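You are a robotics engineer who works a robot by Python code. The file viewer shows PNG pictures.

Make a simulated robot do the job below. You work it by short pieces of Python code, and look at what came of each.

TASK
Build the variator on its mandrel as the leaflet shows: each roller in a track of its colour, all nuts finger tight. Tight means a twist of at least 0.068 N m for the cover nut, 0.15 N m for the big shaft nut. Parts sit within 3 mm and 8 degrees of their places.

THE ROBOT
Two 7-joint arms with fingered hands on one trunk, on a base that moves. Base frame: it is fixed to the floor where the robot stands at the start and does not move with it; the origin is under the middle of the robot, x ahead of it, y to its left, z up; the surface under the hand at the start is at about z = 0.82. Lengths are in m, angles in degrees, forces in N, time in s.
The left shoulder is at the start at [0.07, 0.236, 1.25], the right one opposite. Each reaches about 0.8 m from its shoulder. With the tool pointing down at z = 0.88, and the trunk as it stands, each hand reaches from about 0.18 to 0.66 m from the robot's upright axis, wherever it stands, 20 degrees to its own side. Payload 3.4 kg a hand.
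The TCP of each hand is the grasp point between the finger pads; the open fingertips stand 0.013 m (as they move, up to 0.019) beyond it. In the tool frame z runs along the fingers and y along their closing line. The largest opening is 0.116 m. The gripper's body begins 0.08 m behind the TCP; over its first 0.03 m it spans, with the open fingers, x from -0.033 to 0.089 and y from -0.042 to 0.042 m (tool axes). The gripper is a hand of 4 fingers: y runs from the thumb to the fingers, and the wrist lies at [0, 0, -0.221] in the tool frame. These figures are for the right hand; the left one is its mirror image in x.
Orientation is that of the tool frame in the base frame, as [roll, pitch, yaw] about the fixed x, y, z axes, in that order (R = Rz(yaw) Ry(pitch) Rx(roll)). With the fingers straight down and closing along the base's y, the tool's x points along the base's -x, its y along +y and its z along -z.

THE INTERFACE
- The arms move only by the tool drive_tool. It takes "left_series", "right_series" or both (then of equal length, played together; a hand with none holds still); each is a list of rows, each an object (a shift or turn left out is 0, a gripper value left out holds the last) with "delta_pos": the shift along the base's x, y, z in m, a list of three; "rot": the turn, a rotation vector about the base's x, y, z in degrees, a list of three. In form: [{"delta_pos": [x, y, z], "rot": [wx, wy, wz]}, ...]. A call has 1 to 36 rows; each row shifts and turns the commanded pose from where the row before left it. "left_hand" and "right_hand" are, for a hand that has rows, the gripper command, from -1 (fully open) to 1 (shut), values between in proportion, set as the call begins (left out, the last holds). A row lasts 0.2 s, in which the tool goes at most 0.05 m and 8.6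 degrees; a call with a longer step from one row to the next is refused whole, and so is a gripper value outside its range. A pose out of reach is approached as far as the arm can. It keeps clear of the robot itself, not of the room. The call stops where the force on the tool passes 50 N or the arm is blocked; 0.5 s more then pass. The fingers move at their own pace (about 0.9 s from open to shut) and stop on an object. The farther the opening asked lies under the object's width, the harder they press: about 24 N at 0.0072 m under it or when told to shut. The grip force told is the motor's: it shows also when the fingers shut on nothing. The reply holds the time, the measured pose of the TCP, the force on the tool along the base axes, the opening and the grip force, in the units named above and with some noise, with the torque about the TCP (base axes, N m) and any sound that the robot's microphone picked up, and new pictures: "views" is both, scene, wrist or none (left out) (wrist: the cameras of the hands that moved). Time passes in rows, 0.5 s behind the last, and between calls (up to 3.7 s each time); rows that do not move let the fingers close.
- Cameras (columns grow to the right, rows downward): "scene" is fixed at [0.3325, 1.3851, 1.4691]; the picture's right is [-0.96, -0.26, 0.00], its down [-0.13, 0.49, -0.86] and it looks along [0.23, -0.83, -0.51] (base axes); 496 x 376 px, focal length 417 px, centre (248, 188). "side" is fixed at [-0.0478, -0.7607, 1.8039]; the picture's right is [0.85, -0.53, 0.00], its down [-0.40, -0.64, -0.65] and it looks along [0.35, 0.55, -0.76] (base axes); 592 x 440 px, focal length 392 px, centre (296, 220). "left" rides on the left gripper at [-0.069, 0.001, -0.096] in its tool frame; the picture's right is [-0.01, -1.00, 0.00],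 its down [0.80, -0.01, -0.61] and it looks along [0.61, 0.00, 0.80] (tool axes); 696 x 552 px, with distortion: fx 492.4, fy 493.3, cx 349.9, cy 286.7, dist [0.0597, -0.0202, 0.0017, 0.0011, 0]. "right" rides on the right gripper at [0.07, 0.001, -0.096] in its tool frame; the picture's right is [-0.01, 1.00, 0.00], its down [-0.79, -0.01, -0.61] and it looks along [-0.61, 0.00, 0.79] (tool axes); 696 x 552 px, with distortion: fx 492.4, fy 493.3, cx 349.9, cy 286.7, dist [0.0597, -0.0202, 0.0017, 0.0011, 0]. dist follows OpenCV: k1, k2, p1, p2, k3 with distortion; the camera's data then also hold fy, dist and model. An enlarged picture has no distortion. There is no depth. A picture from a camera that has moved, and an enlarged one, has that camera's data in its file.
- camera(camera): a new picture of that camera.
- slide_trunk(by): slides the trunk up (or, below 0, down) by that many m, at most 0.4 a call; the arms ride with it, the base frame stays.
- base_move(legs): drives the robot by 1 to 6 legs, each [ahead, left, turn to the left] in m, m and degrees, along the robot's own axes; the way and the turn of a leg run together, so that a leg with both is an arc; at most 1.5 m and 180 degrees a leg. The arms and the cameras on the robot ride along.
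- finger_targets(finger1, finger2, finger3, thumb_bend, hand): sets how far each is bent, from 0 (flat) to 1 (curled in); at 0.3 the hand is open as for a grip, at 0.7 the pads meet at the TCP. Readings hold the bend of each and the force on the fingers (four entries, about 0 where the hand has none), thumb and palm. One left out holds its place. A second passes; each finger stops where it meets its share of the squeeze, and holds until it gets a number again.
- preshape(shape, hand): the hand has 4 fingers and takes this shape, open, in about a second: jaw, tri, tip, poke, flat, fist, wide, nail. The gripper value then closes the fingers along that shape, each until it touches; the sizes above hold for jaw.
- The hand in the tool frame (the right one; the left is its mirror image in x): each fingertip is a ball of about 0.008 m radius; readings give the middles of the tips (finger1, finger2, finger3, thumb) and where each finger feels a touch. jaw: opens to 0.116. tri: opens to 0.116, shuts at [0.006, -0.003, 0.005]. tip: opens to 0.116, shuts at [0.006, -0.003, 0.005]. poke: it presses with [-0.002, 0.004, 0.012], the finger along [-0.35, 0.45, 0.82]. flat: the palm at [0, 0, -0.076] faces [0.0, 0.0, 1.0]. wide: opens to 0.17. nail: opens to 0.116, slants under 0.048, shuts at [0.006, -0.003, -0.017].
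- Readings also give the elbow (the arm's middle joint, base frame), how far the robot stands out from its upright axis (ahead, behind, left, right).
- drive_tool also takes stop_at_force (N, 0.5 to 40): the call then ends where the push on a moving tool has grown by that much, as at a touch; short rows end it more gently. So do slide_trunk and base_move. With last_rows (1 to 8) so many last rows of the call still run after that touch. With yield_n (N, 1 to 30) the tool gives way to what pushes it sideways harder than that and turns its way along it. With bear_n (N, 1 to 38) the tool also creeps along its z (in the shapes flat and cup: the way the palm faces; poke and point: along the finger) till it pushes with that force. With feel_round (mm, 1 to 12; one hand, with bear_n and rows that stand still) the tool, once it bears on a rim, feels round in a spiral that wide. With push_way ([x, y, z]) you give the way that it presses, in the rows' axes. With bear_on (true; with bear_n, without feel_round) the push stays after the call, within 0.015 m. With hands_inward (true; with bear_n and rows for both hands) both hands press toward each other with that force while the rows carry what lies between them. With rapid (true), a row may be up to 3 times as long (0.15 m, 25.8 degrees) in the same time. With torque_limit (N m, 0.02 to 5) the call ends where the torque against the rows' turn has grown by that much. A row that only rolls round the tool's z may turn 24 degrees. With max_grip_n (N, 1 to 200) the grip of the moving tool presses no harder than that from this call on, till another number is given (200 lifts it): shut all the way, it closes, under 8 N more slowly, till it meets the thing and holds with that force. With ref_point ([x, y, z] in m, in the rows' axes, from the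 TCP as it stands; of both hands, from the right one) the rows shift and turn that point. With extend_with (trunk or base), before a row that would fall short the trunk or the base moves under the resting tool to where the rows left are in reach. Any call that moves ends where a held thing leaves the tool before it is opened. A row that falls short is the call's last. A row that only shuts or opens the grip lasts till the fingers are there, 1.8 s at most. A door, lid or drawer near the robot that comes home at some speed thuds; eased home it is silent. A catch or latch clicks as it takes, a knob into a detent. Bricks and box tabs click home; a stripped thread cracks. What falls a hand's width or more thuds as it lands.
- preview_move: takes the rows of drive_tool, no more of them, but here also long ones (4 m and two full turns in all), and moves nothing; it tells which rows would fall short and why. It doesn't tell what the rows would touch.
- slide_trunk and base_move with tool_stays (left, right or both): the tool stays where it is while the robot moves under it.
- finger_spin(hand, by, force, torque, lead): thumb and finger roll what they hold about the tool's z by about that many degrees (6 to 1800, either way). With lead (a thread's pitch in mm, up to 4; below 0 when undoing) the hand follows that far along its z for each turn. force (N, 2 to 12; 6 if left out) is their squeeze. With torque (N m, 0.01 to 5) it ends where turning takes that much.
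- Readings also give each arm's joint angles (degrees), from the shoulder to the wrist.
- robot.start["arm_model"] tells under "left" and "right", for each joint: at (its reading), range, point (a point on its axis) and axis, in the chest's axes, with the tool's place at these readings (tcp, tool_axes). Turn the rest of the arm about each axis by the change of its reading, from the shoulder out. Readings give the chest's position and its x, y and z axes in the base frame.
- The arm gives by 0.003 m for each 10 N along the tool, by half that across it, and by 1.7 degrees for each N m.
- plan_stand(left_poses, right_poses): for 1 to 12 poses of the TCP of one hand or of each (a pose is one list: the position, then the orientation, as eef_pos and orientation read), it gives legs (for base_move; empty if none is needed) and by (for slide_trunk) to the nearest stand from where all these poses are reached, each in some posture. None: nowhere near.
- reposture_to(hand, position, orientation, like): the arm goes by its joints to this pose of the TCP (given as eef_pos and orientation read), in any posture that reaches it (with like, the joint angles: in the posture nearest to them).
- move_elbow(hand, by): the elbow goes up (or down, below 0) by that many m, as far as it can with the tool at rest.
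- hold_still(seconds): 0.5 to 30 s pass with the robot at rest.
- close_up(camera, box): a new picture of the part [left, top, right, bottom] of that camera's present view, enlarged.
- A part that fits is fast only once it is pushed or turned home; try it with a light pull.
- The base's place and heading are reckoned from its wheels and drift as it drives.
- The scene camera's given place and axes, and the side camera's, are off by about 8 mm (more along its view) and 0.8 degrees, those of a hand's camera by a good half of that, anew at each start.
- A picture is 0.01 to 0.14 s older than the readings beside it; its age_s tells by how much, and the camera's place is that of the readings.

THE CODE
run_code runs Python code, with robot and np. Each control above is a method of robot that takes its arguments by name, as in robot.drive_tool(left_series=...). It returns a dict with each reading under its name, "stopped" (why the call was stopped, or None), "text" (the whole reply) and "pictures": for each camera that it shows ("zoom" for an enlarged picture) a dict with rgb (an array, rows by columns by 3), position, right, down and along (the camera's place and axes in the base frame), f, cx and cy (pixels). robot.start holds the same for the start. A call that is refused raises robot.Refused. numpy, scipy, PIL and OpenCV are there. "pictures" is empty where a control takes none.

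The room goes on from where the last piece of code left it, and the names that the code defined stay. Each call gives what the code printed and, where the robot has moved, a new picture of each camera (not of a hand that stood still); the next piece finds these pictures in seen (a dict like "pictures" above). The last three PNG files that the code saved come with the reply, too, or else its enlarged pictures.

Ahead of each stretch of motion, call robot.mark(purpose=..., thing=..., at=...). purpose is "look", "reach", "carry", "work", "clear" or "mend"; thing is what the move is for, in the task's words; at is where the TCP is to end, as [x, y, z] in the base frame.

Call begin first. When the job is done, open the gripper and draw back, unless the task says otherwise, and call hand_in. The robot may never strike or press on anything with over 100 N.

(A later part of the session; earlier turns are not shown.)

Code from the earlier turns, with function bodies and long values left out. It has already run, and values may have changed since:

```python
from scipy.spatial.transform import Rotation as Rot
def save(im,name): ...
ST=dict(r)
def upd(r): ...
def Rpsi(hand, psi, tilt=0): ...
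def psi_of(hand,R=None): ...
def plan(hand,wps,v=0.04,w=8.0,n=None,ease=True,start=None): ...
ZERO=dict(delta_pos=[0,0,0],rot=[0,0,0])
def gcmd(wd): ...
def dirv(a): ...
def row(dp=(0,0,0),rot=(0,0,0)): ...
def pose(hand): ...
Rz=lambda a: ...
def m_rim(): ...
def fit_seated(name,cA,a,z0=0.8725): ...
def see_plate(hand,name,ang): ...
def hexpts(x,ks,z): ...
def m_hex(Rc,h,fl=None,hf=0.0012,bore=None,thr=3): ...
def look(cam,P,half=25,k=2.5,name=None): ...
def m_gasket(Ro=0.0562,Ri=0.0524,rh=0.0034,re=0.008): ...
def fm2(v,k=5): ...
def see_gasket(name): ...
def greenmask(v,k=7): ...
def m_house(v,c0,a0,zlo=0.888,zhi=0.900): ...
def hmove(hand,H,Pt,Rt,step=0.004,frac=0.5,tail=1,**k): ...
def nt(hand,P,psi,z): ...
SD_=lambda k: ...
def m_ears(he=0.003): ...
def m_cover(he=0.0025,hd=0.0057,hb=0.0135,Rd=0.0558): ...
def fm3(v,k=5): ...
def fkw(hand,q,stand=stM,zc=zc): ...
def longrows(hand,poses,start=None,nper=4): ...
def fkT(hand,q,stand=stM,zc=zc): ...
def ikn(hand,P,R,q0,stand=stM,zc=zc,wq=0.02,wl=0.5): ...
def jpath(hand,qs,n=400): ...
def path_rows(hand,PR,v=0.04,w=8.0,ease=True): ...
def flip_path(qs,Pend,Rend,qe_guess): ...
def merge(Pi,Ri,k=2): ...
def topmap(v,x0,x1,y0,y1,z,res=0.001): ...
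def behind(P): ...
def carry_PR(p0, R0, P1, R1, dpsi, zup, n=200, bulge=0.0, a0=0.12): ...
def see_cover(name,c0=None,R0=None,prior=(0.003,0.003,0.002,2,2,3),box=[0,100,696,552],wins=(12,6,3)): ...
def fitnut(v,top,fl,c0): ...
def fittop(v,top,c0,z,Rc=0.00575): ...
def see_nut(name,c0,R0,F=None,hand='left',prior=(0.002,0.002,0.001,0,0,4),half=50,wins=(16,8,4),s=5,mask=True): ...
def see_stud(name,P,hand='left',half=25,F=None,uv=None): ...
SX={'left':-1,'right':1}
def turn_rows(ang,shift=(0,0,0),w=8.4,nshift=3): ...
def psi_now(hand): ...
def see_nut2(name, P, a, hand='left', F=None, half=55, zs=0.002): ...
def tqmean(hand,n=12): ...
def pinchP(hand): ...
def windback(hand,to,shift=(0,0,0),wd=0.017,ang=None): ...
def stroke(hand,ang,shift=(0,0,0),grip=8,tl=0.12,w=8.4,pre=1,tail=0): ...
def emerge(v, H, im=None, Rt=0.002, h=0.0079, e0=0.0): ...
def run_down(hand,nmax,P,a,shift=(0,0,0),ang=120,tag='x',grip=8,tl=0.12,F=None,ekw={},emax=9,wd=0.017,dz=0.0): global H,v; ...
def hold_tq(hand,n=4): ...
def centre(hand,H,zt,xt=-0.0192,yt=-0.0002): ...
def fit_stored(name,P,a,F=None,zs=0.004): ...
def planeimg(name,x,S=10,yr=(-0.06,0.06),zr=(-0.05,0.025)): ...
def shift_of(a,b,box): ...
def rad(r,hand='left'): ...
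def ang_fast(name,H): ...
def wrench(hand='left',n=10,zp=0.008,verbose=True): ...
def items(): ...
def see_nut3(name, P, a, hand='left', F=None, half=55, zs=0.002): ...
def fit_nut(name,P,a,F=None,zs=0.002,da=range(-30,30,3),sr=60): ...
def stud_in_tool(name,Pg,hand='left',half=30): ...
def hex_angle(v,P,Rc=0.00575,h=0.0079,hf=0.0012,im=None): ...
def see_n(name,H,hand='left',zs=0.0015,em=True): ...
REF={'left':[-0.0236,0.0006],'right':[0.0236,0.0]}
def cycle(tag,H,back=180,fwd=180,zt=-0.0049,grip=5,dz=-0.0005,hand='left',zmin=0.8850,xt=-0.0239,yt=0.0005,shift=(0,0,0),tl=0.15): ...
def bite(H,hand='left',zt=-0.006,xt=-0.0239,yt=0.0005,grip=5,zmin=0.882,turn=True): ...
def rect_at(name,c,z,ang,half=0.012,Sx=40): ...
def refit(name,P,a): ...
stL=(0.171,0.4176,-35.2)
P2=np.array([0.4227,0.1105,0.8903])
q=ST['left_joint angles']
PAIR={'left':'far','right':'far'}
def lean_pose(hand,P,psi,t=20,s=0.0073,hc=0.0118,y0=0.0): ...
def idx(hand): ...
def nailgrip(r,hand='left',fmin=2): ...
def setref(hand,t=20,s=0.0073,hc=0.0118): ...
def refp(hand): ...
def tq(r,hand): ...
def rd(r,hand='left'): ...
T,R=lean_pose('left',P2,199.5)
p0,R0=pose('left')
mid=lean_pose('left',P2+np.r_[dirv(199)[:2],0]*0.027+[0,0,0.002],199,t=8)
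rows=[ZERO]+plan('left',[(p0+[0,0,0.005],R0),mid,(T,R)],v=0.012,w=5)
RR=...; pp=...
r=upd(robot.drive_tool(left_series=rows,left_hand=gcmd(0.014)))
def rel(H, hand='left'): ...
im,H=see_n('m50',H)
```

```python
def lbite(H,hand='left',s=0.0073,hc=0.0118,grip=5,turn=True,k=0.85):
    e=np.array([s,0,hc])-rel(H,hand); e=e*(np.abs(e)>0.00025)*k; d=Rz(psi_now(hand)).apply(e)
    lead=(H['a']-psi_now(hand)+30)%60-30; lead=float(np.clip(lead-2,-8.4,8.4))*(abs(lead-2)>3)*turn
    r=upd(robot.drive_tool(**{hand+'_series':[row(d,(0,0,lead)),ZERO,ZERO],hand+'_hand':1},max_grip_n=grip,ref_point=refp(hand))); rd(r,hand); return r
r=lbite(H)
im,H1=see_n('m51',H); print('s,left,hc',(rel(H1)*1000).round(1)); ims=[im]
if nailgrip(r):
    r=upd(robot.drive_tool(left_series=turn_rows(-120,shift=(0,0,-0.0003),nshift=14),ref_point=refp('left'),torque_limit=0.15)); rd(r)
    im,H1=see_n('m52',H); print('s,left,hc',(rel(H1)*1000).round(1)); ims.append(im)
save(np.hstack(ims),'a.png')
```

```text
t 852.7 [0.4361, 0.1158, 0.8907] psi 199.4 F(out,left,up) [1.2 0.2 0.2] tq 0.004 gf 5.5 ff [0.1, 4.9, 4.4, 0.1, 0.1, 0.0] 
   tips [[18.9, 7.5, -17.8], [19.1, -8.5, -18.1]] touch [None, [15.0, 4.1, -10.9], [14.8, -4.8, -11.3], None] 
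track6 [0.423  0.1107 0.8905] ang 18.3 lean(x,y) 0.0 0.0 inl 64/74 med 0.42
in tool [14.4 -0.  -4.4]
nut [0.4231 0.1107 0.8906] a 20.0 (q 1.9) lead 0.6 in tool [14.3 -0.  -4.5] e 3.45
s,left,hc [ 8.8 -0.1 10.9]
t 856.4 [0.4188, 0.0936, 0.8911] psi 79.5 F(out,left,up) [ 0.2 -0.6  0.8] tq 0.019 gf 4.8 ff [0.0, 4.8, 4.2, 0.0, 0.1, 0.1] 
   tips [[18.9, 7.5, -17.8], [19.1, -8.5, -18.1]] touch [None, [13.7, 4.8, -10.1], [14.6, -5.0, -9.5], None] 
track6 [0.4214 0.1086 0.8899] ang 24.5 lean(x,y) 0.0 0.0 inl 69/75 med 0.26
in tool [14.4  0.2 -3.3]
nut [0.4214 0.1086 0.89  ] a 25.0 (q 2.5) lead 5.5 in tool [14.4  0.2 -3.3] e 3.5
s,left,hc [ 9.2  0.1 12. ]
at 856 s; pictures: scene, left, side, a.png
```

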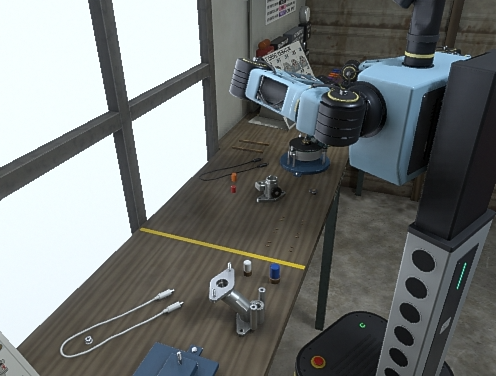

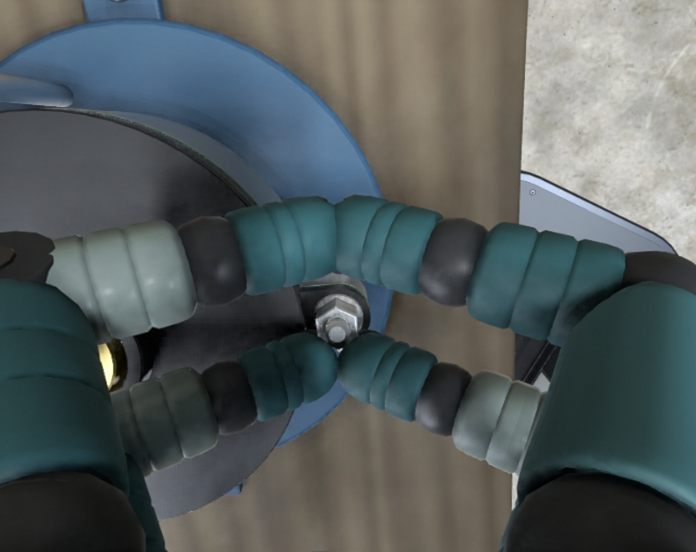

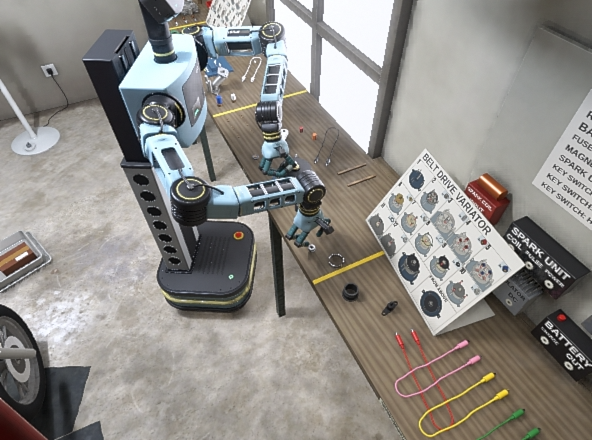

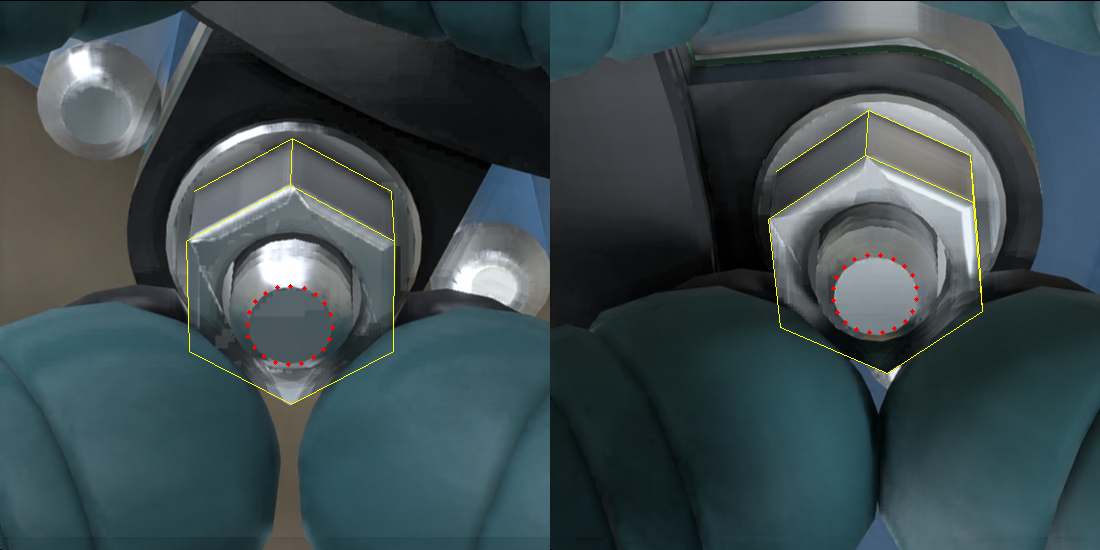

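```python
sh=Rz(203).apply([-0.0012,0,0])
r=windback('left',None,ang=123.5,wd=0.014,shift=sh); rd(r)
H['a']=25
im,H=see_n('m53',H); print('s,left,hc',(rel(H)*1000).round(1)); ims=[im]
r=lbite(H,k=0.7)
if nailgrip(r):
    for k in range(4):
        r=upd(robot.drive_tool(left_series=turn_rows(-30),left_hand=1,max_grip_n=10,ref_point=refp('left'),torque_limit=0.15)); rd(r)
        im,H1=see_n('m54%d'%k,H); print('s,left,hc',(rel(H1)*1000).round(1)); ims.append(im)
        lead=(H1['a']-psi_now('left')+30)%60-30
        if r['stopped'] or not nailgrip(r) or abs(lead)>9 or tq(r,'left')[0]>0.07: break
save(np.hstack(ims[-4:]),'a.png')
```

```text
t 861.0 [0.438, 0.1179, 0.8916] psi 203.1 F(out,left,up) [-0.1  1.2 -0.2] tq -0.001 gf 0.1 ff [0.1, 0.0, 0.0, 0.0, 0.0, 0.0] 
   tips [[18.9, 14.7, -17.4], [18.6, -14.4, -18.1]] touch None 
track6 [0.4226 0.1105 0.8906] ang 23.8 lean(x,y) 0.0 0.0 inl 64/76 med 0.46
in tool [17.4 -0.6 -4.6]
nut [0.4226 0.1105 0.8905] a 27.5 (q 2.6) lead 4.4 in tool [17.5 -0.6 -4.5] e 3.8
s,left,hc [ 5.8 -0.6 11.9]
t 862.1 [0.4346, 0.1172, 0.8923] psi 203.1 F(out,left,up) [0.7 0.3 1. ] tq -0.003 gf 4.6 ff [0.1, 4.7, 6.0, 0.1, 0.0, 0.0] 
   tips [[19.1, 8.5, -17.6], [19.7, -8.8, -17.9]] touch [None, [15.1, 4.7, -11.0], [15.6, -5.0, -11.1], None] 
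t 863.7 [0.4376, 0.1098, 0.8942] psi 173.0 F(out,left,up) [2.7 0.  4.6] tq -0.041 gf 10.2 ff [0.0, 0.1, 0.1, 0.0, 0.0, 0.0] 
   tips [[19.3, 4.8, -20.4], [19.0, -7.8, -18.5]] touch None 
track6 [0.4229 0.1108 0.8907] ang 9.7 lean(x,y) 0.0 0.0 inl 67/79 med 0.58
in tool [15.8 -0.4 -1.3]
nut [0.4229 0.1108 0.8909] a 9.5 (q 2.7) lead 16.5 in tool [15.7 -0.4 -1.4] e 4.0
s,left,hc [ 8.5 -0.5 14.3]
at 865 s; pictures: scene, left, side, a.png
```

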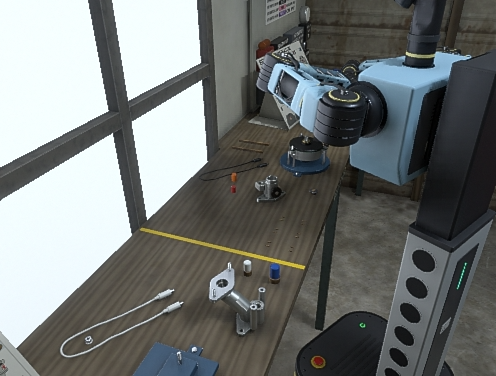

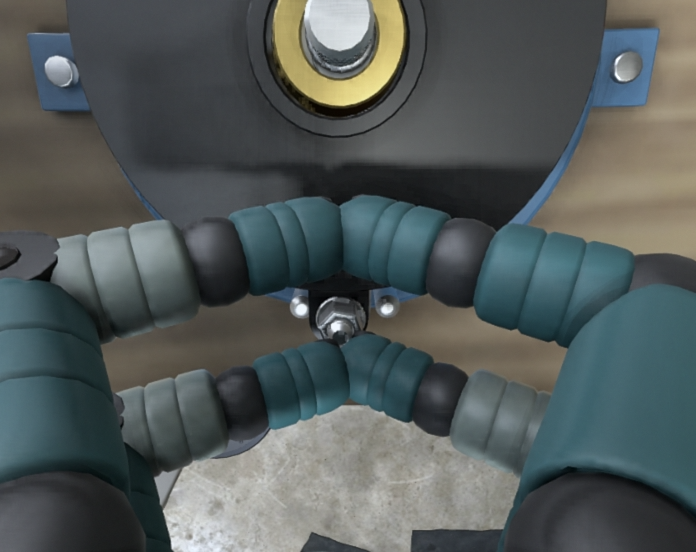

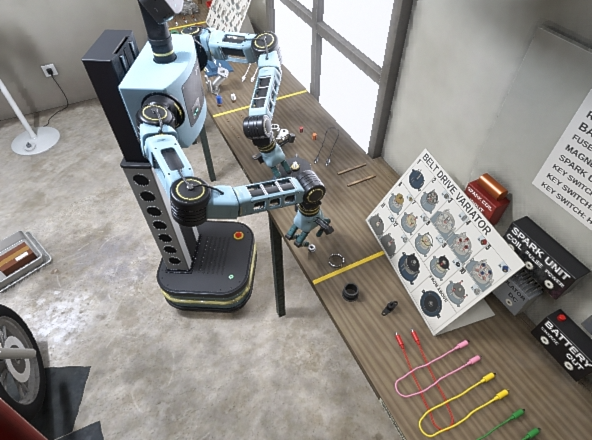

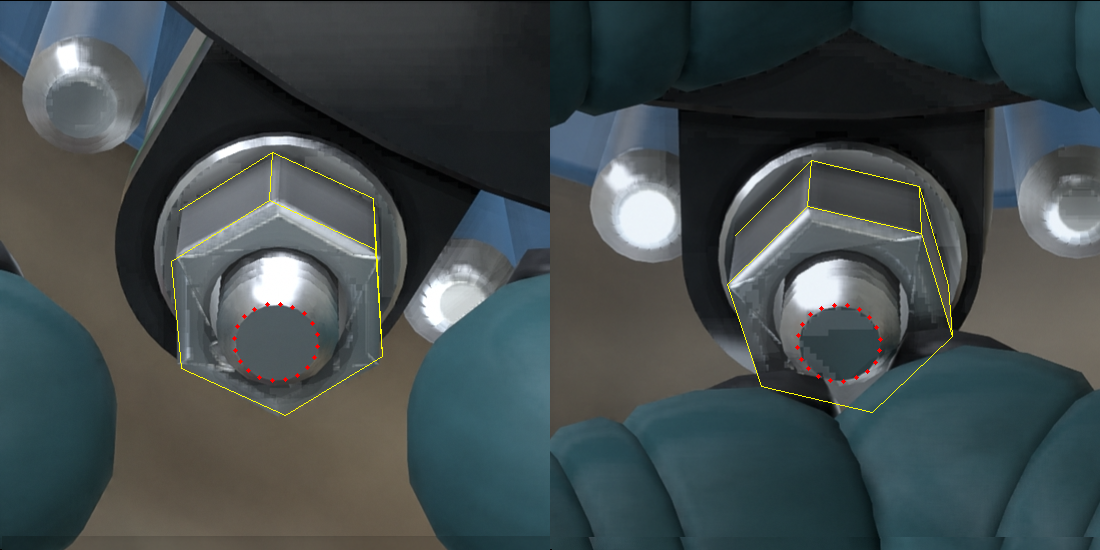

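```python
r=windback('left',None,ang=14.5,wd=0.014,shift=Rz(188).apply([-0.0005,0,-0.0005])); rd(r)
H['a']=9.5
im,H=see_n('m55',H); print('s,left,hc',(rel(H)*1000).round(1)); ims=[im]
r=lbite(H,hc=0.0113,k=0.7)
if nailgrip(r):
    r=upd(robot.drive_tool(left_series=[row((0,0,-0.00125))]*2+[ZERO]*2)); rd(r)
    im,H1=see_n('m56',H); print('s,left,hc',(rel(H1)*1000).round(1)); ims.append(im)
save(np.hstack(ims[-4:]),'a.png')
```

```text
t 871.0 [0.4369, 0.1133, 0.8903] psi 187.6 F(out,left,up) [-1.2  0.9 -0.3] tq -0.004 gf 0.1 ff [0.1, 0.0, 0.0, 0.0, 0.0, 0.0] 
   tips [[19.2, 15.3, -16.9], [18.8, -15.2, -17.2]] touch None 
track6 [0.4222 0.1098 0.8901] ang 18.1 lean(x,y) 0.0 0.0 inl 75/88 med 0.54
in tool [15.4 -1.  -4.8]
nut [0.4222 0.1098 0.8901] a 17.5 (q 2.8) lead 9.9 in tool [15.4 -1.  -4.8] e 3.65
s,left,hc [ 7.7 -1.1 11. ]
t 872.1 [0.4375, 0.116, 0.8916] psi 195.4 F(out,left,up) [ 0.8 -0.2  0.9] tq -0.021 gf 5.3 ff [0.1, 4.5, 3.9, 0.1, 0.1, 0.1] 
   tips [[18.9, 9.3, -18.1], [19.6, -8.2, -17.8]] touch [None, [15.0, 4.8, -10.2], [16.2, -4.8, -11.2], None] 
t 873.0 [0.4369, 0.1139, 0.8906] psi 195.4 F(out,left,up) [ 2.7 -1.1  5.4] tq -0.008 gf 4.7 ff [0.0, 7.9, 6.2, 0.0, 0.0, 0.0] 
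   tips [[18.9, 9.3, -18.1], [19.6, -8.2, -17.8]] touch [None, [14.5, 4.6, -10.9], [16.0, -4.3, -11.7], None] 
track6 [0.4223 0.1103 0.8898] ang 16.3 lean(x,y) 0.0 0.0 inl 58/71 med 0.49
in tool [15.6  0.4 -3.9]
nut [0.4223 0.1103 0.89  ] a 19.5 (q 2.1) lead 4.1 in tool [15.5  0.4 -4. ] e 3.85
s,left,hc [ 7.8  0.3 11.8]
at 873 s; pictures: scene, left, side, a.png
```

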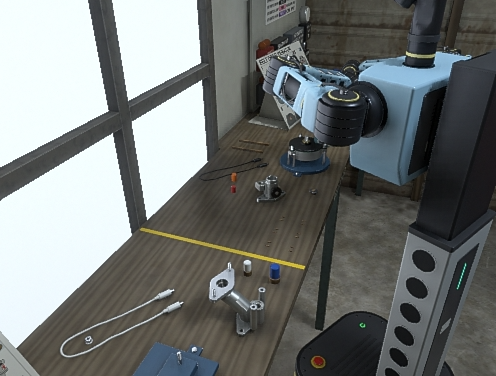

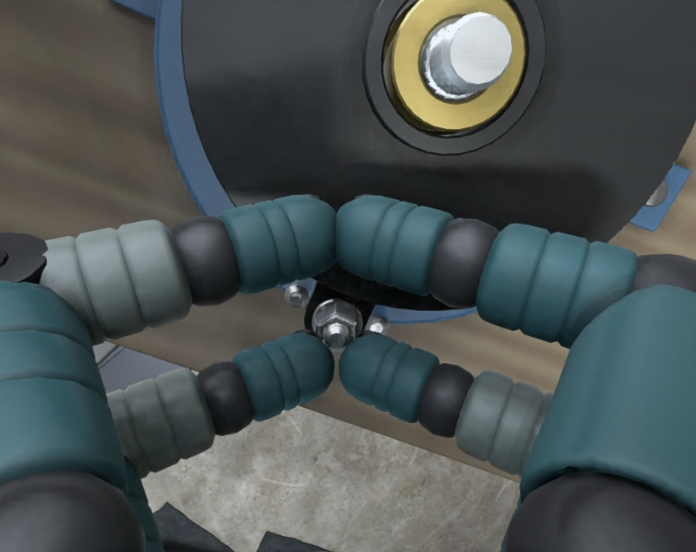

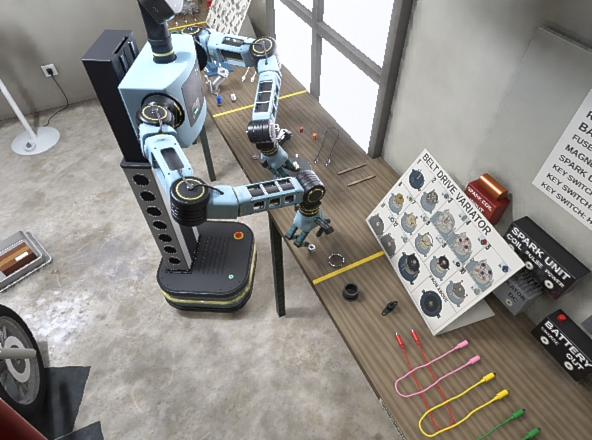

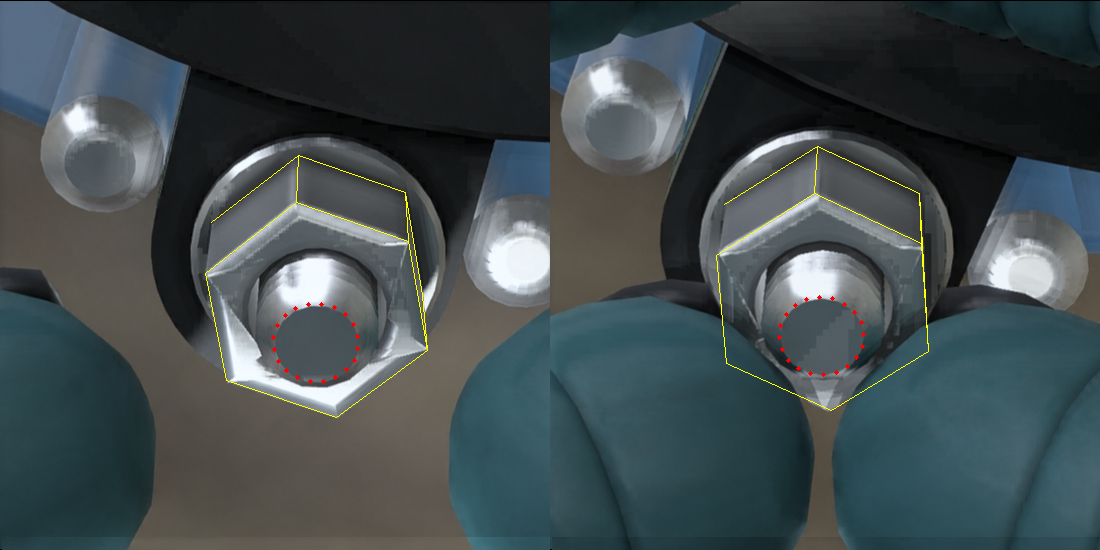

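```python
def tstep(tag,ang,grip=None,dz=0.0,hand='left',w=8.4,tl=0.16,out=0.0):
    k={}
    if grip: k={hand+'_hand':1,'max_grip_n':grip}
    sh=Rz(psi_now(hand)).apply([out,0,dz])
    rows=([row(sh)] if np.linalg.norm(sh)>0 else [])+(turn_rows(-ang,w=w) if ang else [ZERO])
    r=upd(robot.drive_tool(**{hand+'_series':rows},ref_point=refp(hand),torque_limit=tl,**k)); rd(r,hand)
    im,H1=see_n(tag,H,hand=hand); print('s,left,hc',(rel(H1,hand)*1000).round(1)); lead=(H1['a']-psi_now(hand)+30)%60-30
    return r,im,H1,lead
ims=[]
for k,(g,dz) in enumerate([(7,-0.0007),(None,0),(None,0)]):
    r,im,H1,lead=tstep('m57%d'%k,30,g,dz); ims.append(im)
    if r['stopped'] or not nailgrip(r) or abs(lead)>9 or tq(r,'left')[0]>0.07: break
save(np.hstack(ims[-4:]),'a.png')
```

```text
t 874.8 [0.4356, 0.1051, 0.8895] psi 165.5 F(out,left,up) [ 7.5 -1.4  2.8] tq 0.012 gf 7.1 ff [0.0, 8.0, 6.5, 0.0, 0.0, 0.1] 
   tips [[18.8, 6.7, -19.0], [18.6, -7.7, -18.6]] touch [None, [15.3, 3.5, -12.3], [15.4, -3.8, -12.5], None] 
track6 [0.4228 0.1088 0.8902] ang 2.1 lean(x,y) 0.0 0.0 inl 68/79 med 0.43
in tool [13.  -0.1 -5.2]
nut [0.4228 0.1088 0.8902] a 0.5 (q 2.6) lead 15.0 in tool [13.  -0.1 -5.2] e 4.25
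s,left,hc [ 9.8 -0.2  9.8]
at 875 s; pictures: scene, left, side, a.png
```

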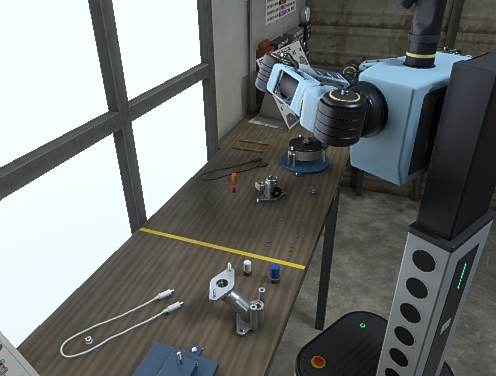

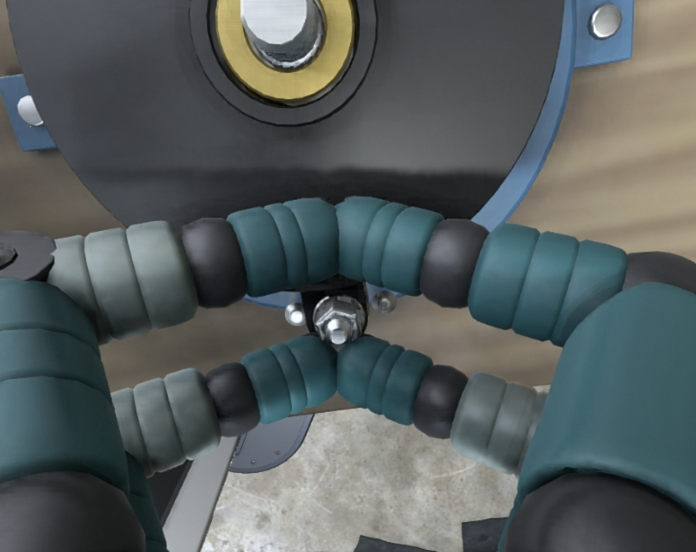

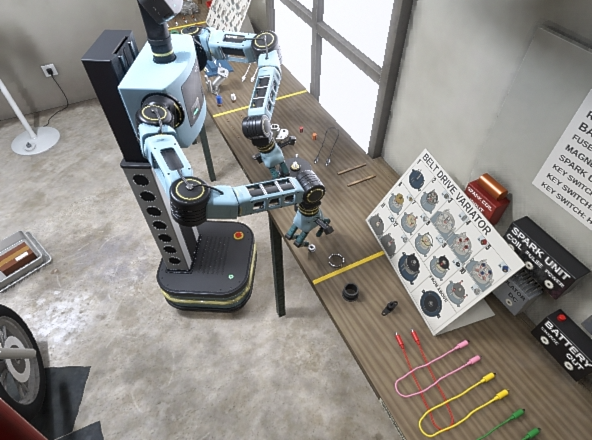

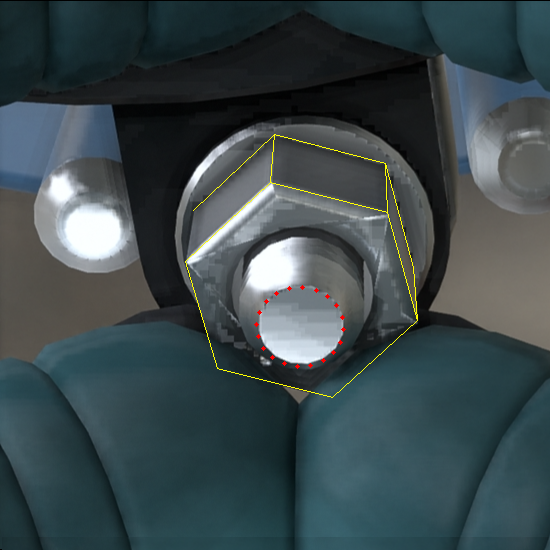

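```python
sh=Rz(180).apply([-0.0003,0,0.0025])
r=windback('left',None,ang=14,wd=0.014,shift=sh); rd(r)
H['a']=0.5
im,H=see_n('m58',H); print('s,left,hc',(rel(H)*1000).round(1)); ims=[im]
r=lbite(H,s=0.0068,hc=0.0115,k=0.7)
def along(hand,d): return pose(hand)[1].apply([0,0,d])
if nailgrip(r):
    d=along('left',0.0025)+Rz(psi_now('left')).apply([-0.0005,0,0])
    r=upd(robot.drive_tool(left_series=[row(d/2)]*2+[ZERO]*2)); rd(r)
    im,H1=see_n('m59',H); print('s,left,hc',(rel(H1)*1000).round(1)); ims.append(im)
save(np.hstack(ims[-4:]),'a.png')
```

```text
t 878.1 [0.4385, 0.1087, 0.8907] psi 179.7 F(out,left,up) [-0.3 -0.9 -0.3] tq 0.005 gf 0.1 ff [0.0, 0.1, 0.1, 0.0, 0.0, 0.1] 
   tips [[18.9, 14.9, -15.8], [18.8, -14.9, -17.8]] touch None 
track6 [0.4222 0.1096 0.8911] ang 0.1 lean(x,y) 0.0 0.0 inl 72/78 med 0.28
in tool [16.1  0.5 -5.8]
nut [0.4221 0.1096 0.8909] a 3.0 (q 2.0) lead 3.3 in tool [16.3  0.5 -5.6] e 6.45
s,left,hc [ 6.6  0.4 10.6]
t 879.4 [0.4374, 0.1095, 0.8913] psi 179.6 F(out,left,up) [1.4 0.4 1.3] tq 0.011 gf 5.1 ff [0.1, 5.1, 6.1, 0.0, 0.1, 0.1] 
   tips [[18.9, 7.1, -17.9], [18.7, -7.8, -18.1]] touch [None, [14.8, 4.9, -10.8], [16.5, -4.4, -10.5], None] 
t 880.3 [0.4378, 0.1094, 0.8906] psi 179.6 F(out,left,up) [4.2 0.7 6.9] tq -0.002 gf 5.0 ff [0.0, 8.4, 9.0, 0.0, 0.1, 0.0] 
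   tips [[19.3, 8.7, -18.1], [18.7, -7.8, -18.1]] touch [None, [16.6, 5.0, -10.4], [16.3, -5.4, -11.7], None] 
track6 [0.4231 0.1098 0.89  ] ang -0.2 lean(x,y) 0.0 0.0 inl 60/73 med 0.46
in tool [15.2  0.2 -4.3]
nut [0.4231 0.1098 0.8899] a 3.0 (q 1.9) lead 3.4 in tool [15.3  0.2 -4.2] e 4.4
s,left,hc [ 7.9  0.1 11.5]
at 880 s; pictures: scene, left, side, a.png
```

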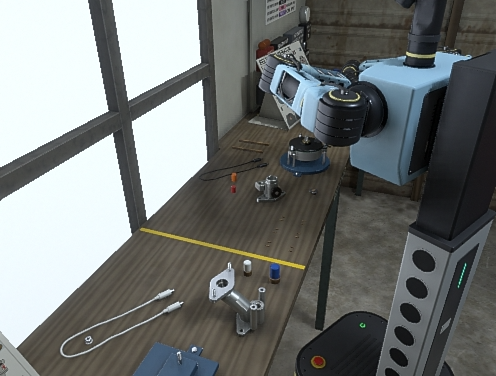

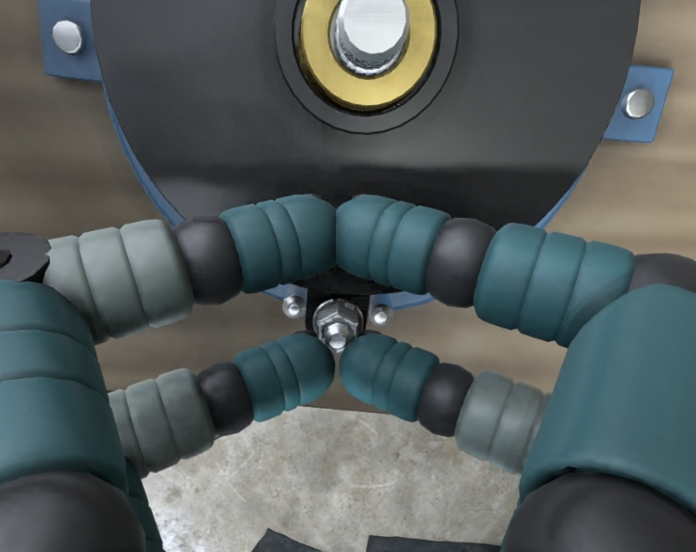

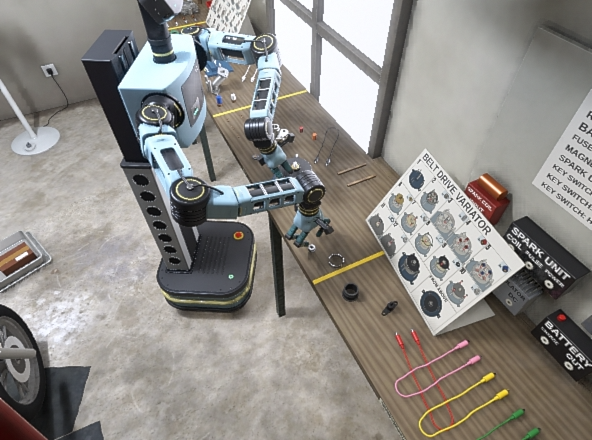

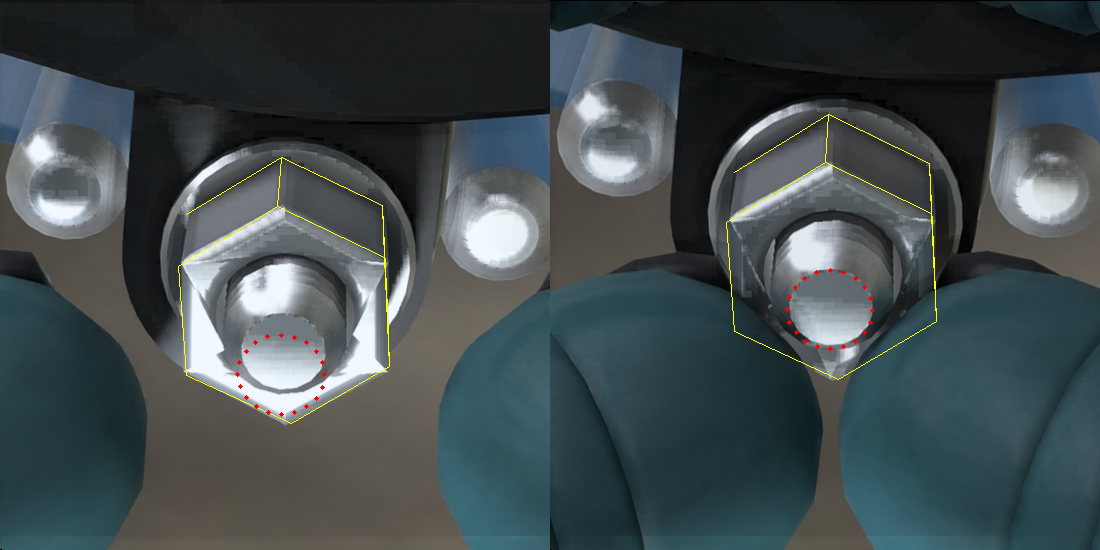

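```python
import inspect
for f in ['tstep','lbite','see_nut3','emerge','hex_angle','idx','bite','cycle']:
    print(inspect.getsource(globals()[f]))
im,H=see_n('n2x',H)
save(im,'a.png') if 'save' in globals() else None
```

```text
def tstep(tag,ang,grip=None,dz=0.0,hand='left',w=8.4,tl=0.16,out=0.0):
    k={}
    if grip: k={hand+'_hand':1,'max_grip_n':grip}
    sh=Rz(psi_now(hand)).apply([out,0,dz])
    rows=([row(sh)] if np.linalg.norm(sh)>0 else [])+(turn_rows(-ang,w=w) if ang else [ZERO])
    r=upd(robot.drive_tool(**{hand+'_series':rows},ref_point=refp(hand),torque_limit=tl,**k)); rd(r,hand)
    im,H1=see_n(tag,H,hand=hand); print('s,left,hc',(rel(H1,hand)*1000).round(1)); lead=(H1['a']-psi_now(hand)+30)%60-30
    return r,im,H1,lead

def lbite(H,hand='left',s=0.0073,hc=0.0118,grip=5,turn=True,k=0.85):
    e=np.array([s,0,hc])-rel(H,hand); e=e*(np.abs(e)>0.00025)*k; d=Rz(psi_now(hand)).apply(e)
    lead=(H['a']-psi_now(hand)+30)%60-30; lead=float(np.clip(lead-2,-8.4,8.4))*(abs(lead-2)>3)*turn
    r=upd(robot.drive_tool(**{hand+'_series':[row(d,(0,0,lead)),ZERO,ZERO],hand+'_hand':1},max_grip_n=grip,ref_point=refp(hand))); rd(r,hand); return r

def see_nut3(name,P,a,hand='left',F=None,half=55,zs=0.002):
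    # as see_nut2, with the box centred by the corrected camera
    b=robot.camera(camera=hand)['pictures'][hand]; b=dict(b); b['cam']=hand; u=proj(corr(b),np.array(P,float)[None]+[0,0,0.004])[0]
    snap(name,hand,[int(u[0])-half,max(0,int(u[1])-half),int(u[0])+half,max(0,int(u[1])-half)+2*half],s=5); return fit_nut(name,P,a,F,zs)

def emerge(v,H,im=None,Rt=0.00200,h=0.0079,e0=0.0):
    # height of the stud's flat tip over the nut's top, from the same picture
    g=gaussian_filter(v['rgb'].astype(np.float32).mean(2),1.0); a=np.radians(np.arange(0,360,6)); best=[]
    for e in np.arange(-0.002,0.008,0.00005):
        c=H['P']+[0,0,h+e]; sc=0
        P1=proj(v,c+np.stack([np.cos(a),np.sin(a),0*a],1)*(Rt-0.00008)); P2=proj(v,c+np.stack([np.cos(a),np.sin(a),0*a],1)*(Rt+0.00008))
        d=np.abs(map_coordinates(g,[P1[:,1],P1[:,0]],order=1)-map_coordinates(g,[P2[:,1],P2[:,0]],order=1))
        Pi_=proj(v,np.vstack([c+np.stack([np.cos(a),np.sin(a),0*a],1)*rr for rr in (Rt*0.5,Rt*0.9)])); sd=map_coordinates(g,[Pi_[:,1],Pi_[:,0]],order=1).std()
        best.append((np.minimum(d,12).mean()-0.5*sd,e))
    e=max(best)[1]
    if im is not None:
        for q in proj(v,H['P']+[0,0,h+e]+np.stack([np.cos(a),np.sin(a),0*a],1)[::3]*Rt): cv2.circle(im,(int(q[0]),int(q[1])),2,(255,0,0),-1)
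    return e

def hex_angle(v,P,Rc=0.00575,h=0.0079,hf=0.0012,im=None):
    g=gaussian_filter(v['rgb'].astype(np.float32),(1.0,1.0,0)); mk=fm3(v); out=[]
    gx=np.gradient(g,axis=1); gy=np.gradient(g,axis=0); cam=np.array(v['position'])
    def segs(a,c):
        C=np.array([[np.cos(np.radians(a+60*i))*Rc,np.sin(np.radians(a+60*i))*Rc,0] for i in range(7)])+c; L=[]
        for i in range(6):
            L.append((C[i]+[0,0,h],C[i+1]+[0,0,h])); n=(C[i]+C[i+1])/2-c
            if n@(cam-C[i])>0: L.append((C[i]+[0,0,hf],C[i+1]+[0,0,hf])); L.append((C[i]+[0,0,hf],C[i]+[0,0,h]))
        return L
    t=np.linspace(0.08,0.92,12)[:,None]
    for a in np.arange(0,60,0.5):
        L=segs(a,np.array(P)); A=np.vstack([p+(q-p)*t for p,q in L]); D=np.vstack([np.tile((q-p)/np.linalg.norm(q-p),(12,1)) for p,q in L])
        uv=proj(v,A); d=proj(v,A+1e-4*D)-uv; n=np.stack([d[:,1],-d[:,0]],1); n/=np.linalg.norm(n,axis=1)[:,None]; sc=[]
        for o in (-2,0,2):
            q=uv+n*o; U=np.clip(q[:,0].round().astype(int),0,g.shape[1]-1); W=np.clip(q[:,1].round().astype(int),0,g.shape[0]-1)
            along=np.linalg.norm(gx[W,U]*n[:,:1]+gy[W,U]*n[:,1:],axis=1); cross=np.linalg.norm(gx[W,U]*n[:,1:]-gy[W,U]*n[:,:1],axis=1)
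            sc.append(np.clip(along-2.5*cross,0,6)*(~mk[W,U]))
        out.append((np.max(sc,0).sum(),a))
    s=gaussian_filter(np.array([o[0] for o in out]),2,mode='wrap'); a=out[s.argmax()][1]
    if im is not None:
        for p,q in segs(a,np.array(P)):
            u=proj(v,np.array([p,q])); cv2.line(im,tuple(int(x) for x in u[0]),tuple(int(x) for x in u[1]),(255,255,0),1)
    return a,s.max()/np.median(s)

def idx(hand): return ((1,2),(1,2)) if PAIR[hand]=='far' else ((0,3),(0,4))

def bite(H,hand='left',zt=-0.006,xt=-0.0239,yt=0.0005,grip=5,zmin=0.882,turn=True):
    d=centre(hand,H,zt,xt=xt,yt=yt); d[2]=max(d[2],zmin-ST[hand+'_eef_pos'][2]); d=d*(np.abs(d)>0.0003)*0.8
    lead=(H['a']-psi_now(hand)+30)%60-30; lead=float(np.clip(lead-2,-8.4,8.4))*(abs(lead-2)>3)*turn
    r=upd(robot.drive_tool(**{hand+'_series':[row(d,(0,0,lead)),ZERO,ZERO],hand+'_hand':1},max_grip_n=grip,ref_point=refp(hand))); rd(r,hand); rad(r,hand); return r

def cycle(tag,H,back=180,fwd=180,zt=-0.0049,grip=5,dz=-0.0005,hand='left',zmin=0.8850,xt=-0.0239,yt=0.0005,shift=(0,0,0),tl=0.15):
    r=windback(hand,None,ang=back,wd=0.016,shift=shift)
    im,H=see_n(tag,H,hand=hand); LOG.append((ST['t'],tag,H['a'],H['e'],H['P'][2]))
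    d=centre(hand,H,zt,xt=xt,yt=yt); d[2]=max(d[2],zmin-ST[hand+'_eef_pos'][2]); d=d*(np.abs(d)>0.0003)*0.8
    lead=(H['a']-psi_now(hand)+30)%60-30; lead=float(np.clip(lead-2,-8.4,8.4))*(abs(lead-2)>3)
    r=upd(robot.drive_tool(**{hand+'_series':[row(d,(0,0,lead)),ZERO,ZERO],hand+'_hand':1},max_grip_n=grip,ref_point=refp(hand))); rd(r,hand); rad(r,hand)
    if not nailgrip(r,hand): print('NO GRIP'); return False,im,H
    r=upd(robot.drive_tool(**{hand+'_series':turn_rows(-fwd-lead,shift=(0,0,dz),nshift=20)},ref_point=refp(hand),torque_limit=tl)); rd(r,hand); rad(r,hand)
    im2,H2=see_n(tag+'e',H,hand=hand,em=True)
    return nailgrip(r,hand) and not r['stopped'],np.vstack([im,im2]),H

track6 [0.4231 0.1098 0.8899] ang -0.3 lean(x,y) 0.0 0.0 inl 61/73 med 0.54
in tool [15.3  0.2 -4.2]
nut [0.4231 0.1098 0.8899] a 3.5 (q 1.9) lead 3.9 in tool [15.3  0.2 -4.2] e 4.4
at 880 s; pictures: a.png
```

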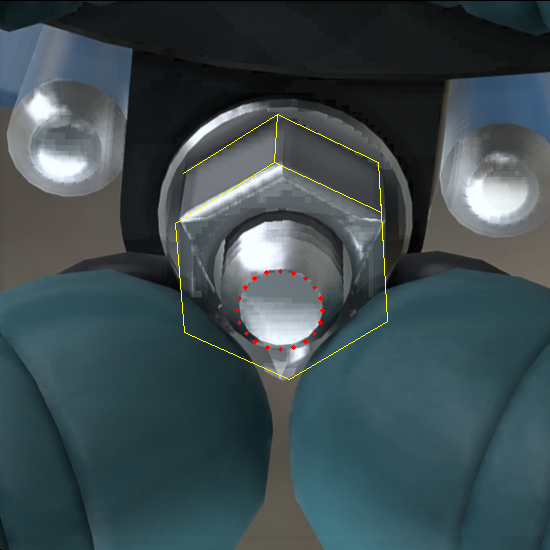

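```python
robot.mark(purpose='work',thing='small flange nut 2',at=[0.435,0.117,0.8906])
r,im,H,lead=tstep('n2t1',30)
save(im,'a.png')
```

```text
t 881.8 [0.4363, 0.1035, 0.8908] psi 149.6 F(out,left,up) [6.2 1.8 7.4] tq 0.040 gf 4.8 ff [0.1, 1.7, 2.3, 0.1, 0.0, 0.1] 
   tips [[18.6, 7.0, -19.3], [18.7, -7.8, -18.1]] touch [None, [14.8, 3.5, -11.6], [16.0, -4.9, -11.5], None] 
track6 [0.4231 0.1105 0.8906] ang -22.9 lean(x,y) 0.0 0.0 inl 60/70 med 0.35
in tool [14.9 -0.5 -4.8]
nut [0.4231 0.1105 0.8906] a 37.0 (q 2.8) lead 7.4 in tool [14.9 -0.5 -4.8] e 4.25
s,left,hc [ 8.1 -0.6 10.9]
at 883 s; pictures: scene, left, side, a.png
```

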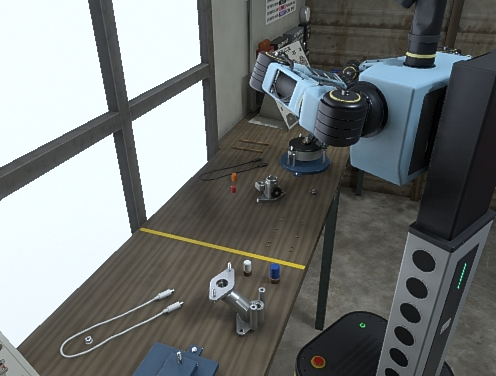

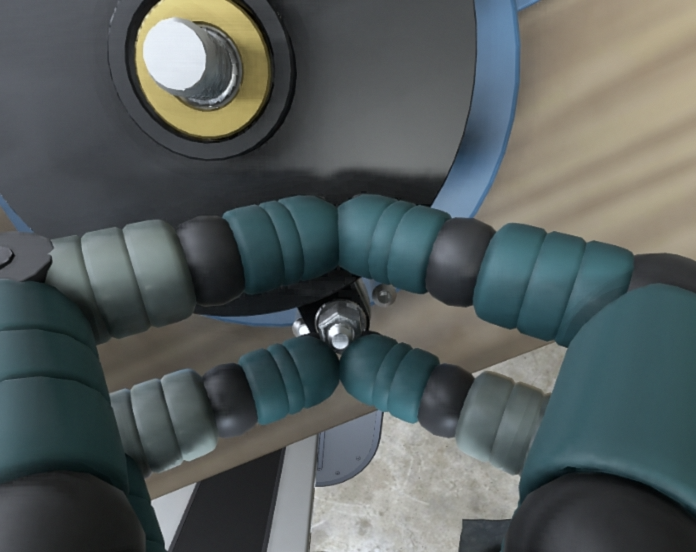

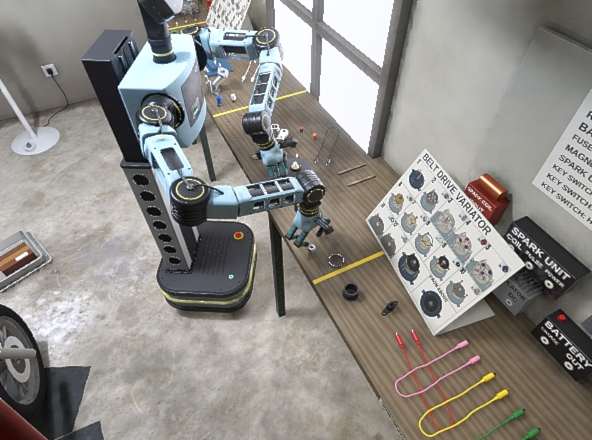

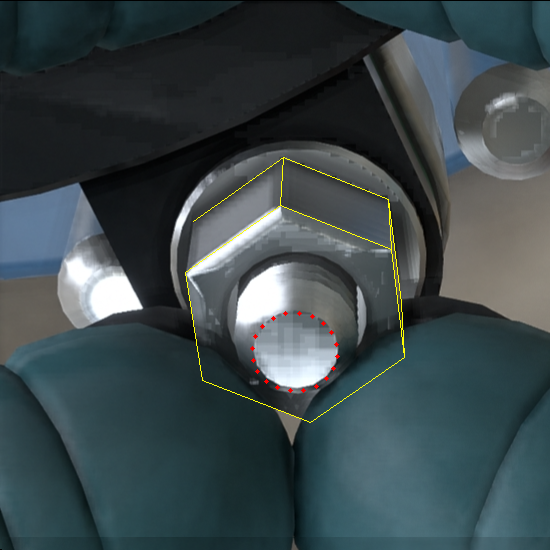

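```python
for i in range(4):
    r=upd(robot.hold_still(seconds=0.5)); rd(r,'left')
print(r['text'])
```

```text
t 887.4 [0.4362, 0.1034, 0.8908] psi 149.5 F(out,left,up) [6.2 2.7 6.1] tq 0.040 gf 4.8 ff [0.1, 0.1, 0.0, 0.0, 0.1, 0.0] 
   tips [[18.6, 7.0, -19.3], [18.7, -7.8, -18.1]] touch None 
t 888.0 [0.4361, 0.1034, 0.8908] psi 149.5 F(out,left,up) [6.  2.3 5.7] tq -0.023 gf 5.2 ff [0.0, 1.6, 2.2, 0.0, 0.0, 0.0] 
   tips [[18.6, 7.0, -19.3], [18.7, -7.8, -18.1]] touch [None, [15.1, 4.8, -12.4], [16.3, -4.8, -11.3], None] 
t 888.7 [0.4362, 0.1034, 0.8908] psi 149.5 F(out,left,up) [6.3 2.4 6.2] tq 0.028 gf 4.8 ff [0.0, 0.0, 0.0, 0.0, 0.0, 0.0] 
   tips [[18.6, 7.0, -19.3], [18.7, -7.8, -18.1]] touch None 
t 889.3 [0.4362, 0.1034, 0.8907] psi 149.5 F(out,left,up) [6.  2.6 6.5] tq -0.003 gf 4.6 ff [0.1, 0.1, 0.1, 0.0, 0.1, 0.0] 
   tips [[18.6, 7.0, -19.3], [18.7, -7.8, -18.1]] touch None 
t: 889.3
left_eef_pos: [0.4362, 0.1034, 0.8907]
left_orientation: [-179.8, 19.1, 149.5]
left_contact_force: [-6.0, 0.5, 4.4]
left_mean force: [-6.48, 0.76, 6.53]
left_moment: [-0.01, -0.08, 0.04]
left_width: 0.0002
left_gripper_force: 4.6
left_shape: nail
left_bend: [0.77, 0.76, 0.75, 0.55]
left_finger forces: [0.1, 0.1, 0.1, 0.0, 0.1, 0.0]
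left_fingertips: [[-0.0195, 0.0062, -0.0197], [0.0186, 0.007, -0.0193], [0.0187, -0.0078, -0.0181], [-0.0188, -0.0064, -0.0179]]
left_joint angles: [97.4, -6.5, -106.9, 93.9, -102.9, 76.8, 18.1]
left_elbow: [0.5494, 0.3732, 1.1922]
right_eef_pos: [0.3722, -0.1532, 0.8561]
right_orientation: [-179.9, -0.2, -78.5]
right_contact_force: [0.5, -0.2, 0.0]
right_mean force: [0.25, -0.19, -0.02]
right_moment: [0.03, -0.01, 0.0]
right_width: 0.0341
right_gripper_force: 0.0
right_shape: nail
right_bend: [0.62, 0.62, 0.62, 0.48]
right_finger forces: [0.0, 0.0, 0.1, 0.0, 0.1, 0.0]
right_fingertips: [[0.019, 0.0248, -0.0168], [-0.0191, 0.0245, -0.0163], [-0.0195, -0.0236, -0.0179], [0.0195, -0.0253, -0.0168]]
right_joint angles: [76.8, 63.9, -87.9, 91.7, -96.4, 80.2, -18.3]
right_elbow: [0.0794, -0.0866, 1.1349]
trunk travel left (down, up): [-0.671, 0.269]
robot x, y, heading: [0.171, 0.4175, -35.2]
stands out: [0.567, 0.263, 0.292, 0.534]
chest position: [0.1724, 0.4174, 1.164]
chest axes: [[0.8198, -0.5727, -0.001], [0.5727, 0.8198, 0.0022], [-0.0005, -0.0024, 1.0]]
at 889 s; pictures: scene, side
```

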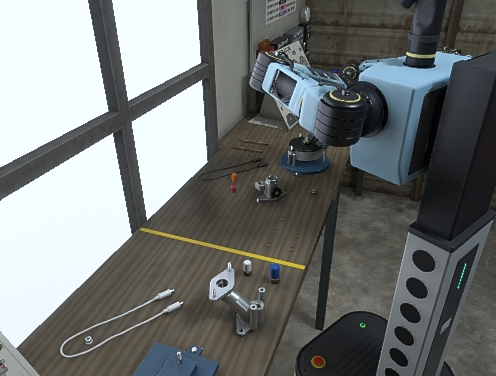

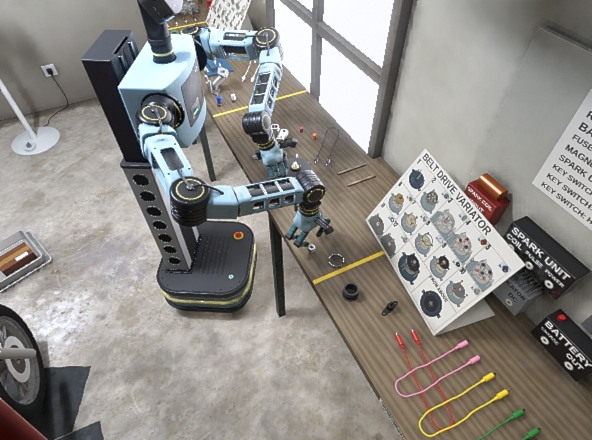

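```python
q=robot.camera(camera='left'); print(q.keys()); print(q['text'])
print(robot.start.keys())
print(robot.start['text'][:3000])
```

```text
dict_keys(['stopped', 'text', 'taken', 'pictures'])
taken
dict_keys(['stopped', 'text', 't', 'left_eef_pos', 'left_orientation', 'left_contact_force', 'left_moment', 'left_width', 'left_gripper_force', 'left_shape', 'left_bend', 'left_finger forces', 'left_fingertips', 'left_joint angles', 'left_elbow', 'right_eef_pos', 'right_orientation', 'right_contact_force', 'right_moment', 'right_width', 'right_gripper_force', 'right_shape', 'right_bend', 'right_finger forces', 'right_fingertips', 'right_joint angles', 'right_elbow', 'trunk travel left (down, up)', 'robot x, y, heading', 'stands out', 'chest position', 'chest axes', 'pictures', 'arm_model'])
t: 0.0
left_eef_pos: [0.3351, 0.337, 1.1598]
left_orientation: [-179.8, -0.1, 180.0]
left_contact_force: [0.1, 0.4, -0.5]
left_moment: [-0.02, -0.03, -0.02]
left_width: 0.1158
left_gripper_force: 0.1
left_shape: jaw
left_bend: [0.3, 0.3, 0.3, 0.3]
left_finger forces: [0.0, 0.1, 0.1, 0.0, 0.0, 0.0]
left_fingertips: [[-0.0188, 0.0658, 0.0047], [0.0193, 0.0662, 0.0054], [0.0192, -0.0653, 0.0057], [-0.0193, -0.0661, 0.0052]]
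left_joint angles: [54.6, 84.1, -25.6, 127.1, -74.4, 115.0, -45.5]
left_elbow: [0.1157, 0.5085, 1.2477]
right_eef_pos: [0.5432, -0.002, 1.1991]
right_orientation: [-179.9, -0.1, 180.0]
right_contact_force: [-0.7, -1.1, 0.0]
right_moment: [-0.02, 0.02, -0.03]
right_width: 0.1157
right_gripper_force: 0.1
right_shape: jaw
right_bend: [0.3, 0.3, 0.3, 0.3]
right_finger forces: [0.1, 0.0, 0.0, 0.0, 0.1, 0.1]
right_fingertips: [[0.0195, 0.0659, 0.005], [-0.0192, 0.0653, 0.0054], [-0.0187, -0.0664, 0.0046], [0.0191, -0.0665, 0.0052]]
right_joint angles: [118.7, -1.3, -108.6, 47.5, -56.5, 96.2, 136.0]
right_elbow: [0.3148, -0.2033, 1.3734]
trunk travel left (down, up): [-0.756, 0.184]
robot x, y, heading: [-0.0012, 0.0008, -0.2]
stands out: [0.593, 0.263, 0.577, 0.293]
chest position: [0.0034, 0.0012, 1.2494]
chest axes: [[1.0, 0.0, -0.0025], [0.0, 1.0, -0.0015], [0.0025, 0.0015, 1.0]]
at 893 s; pictures: none, as the robot has not moved
```

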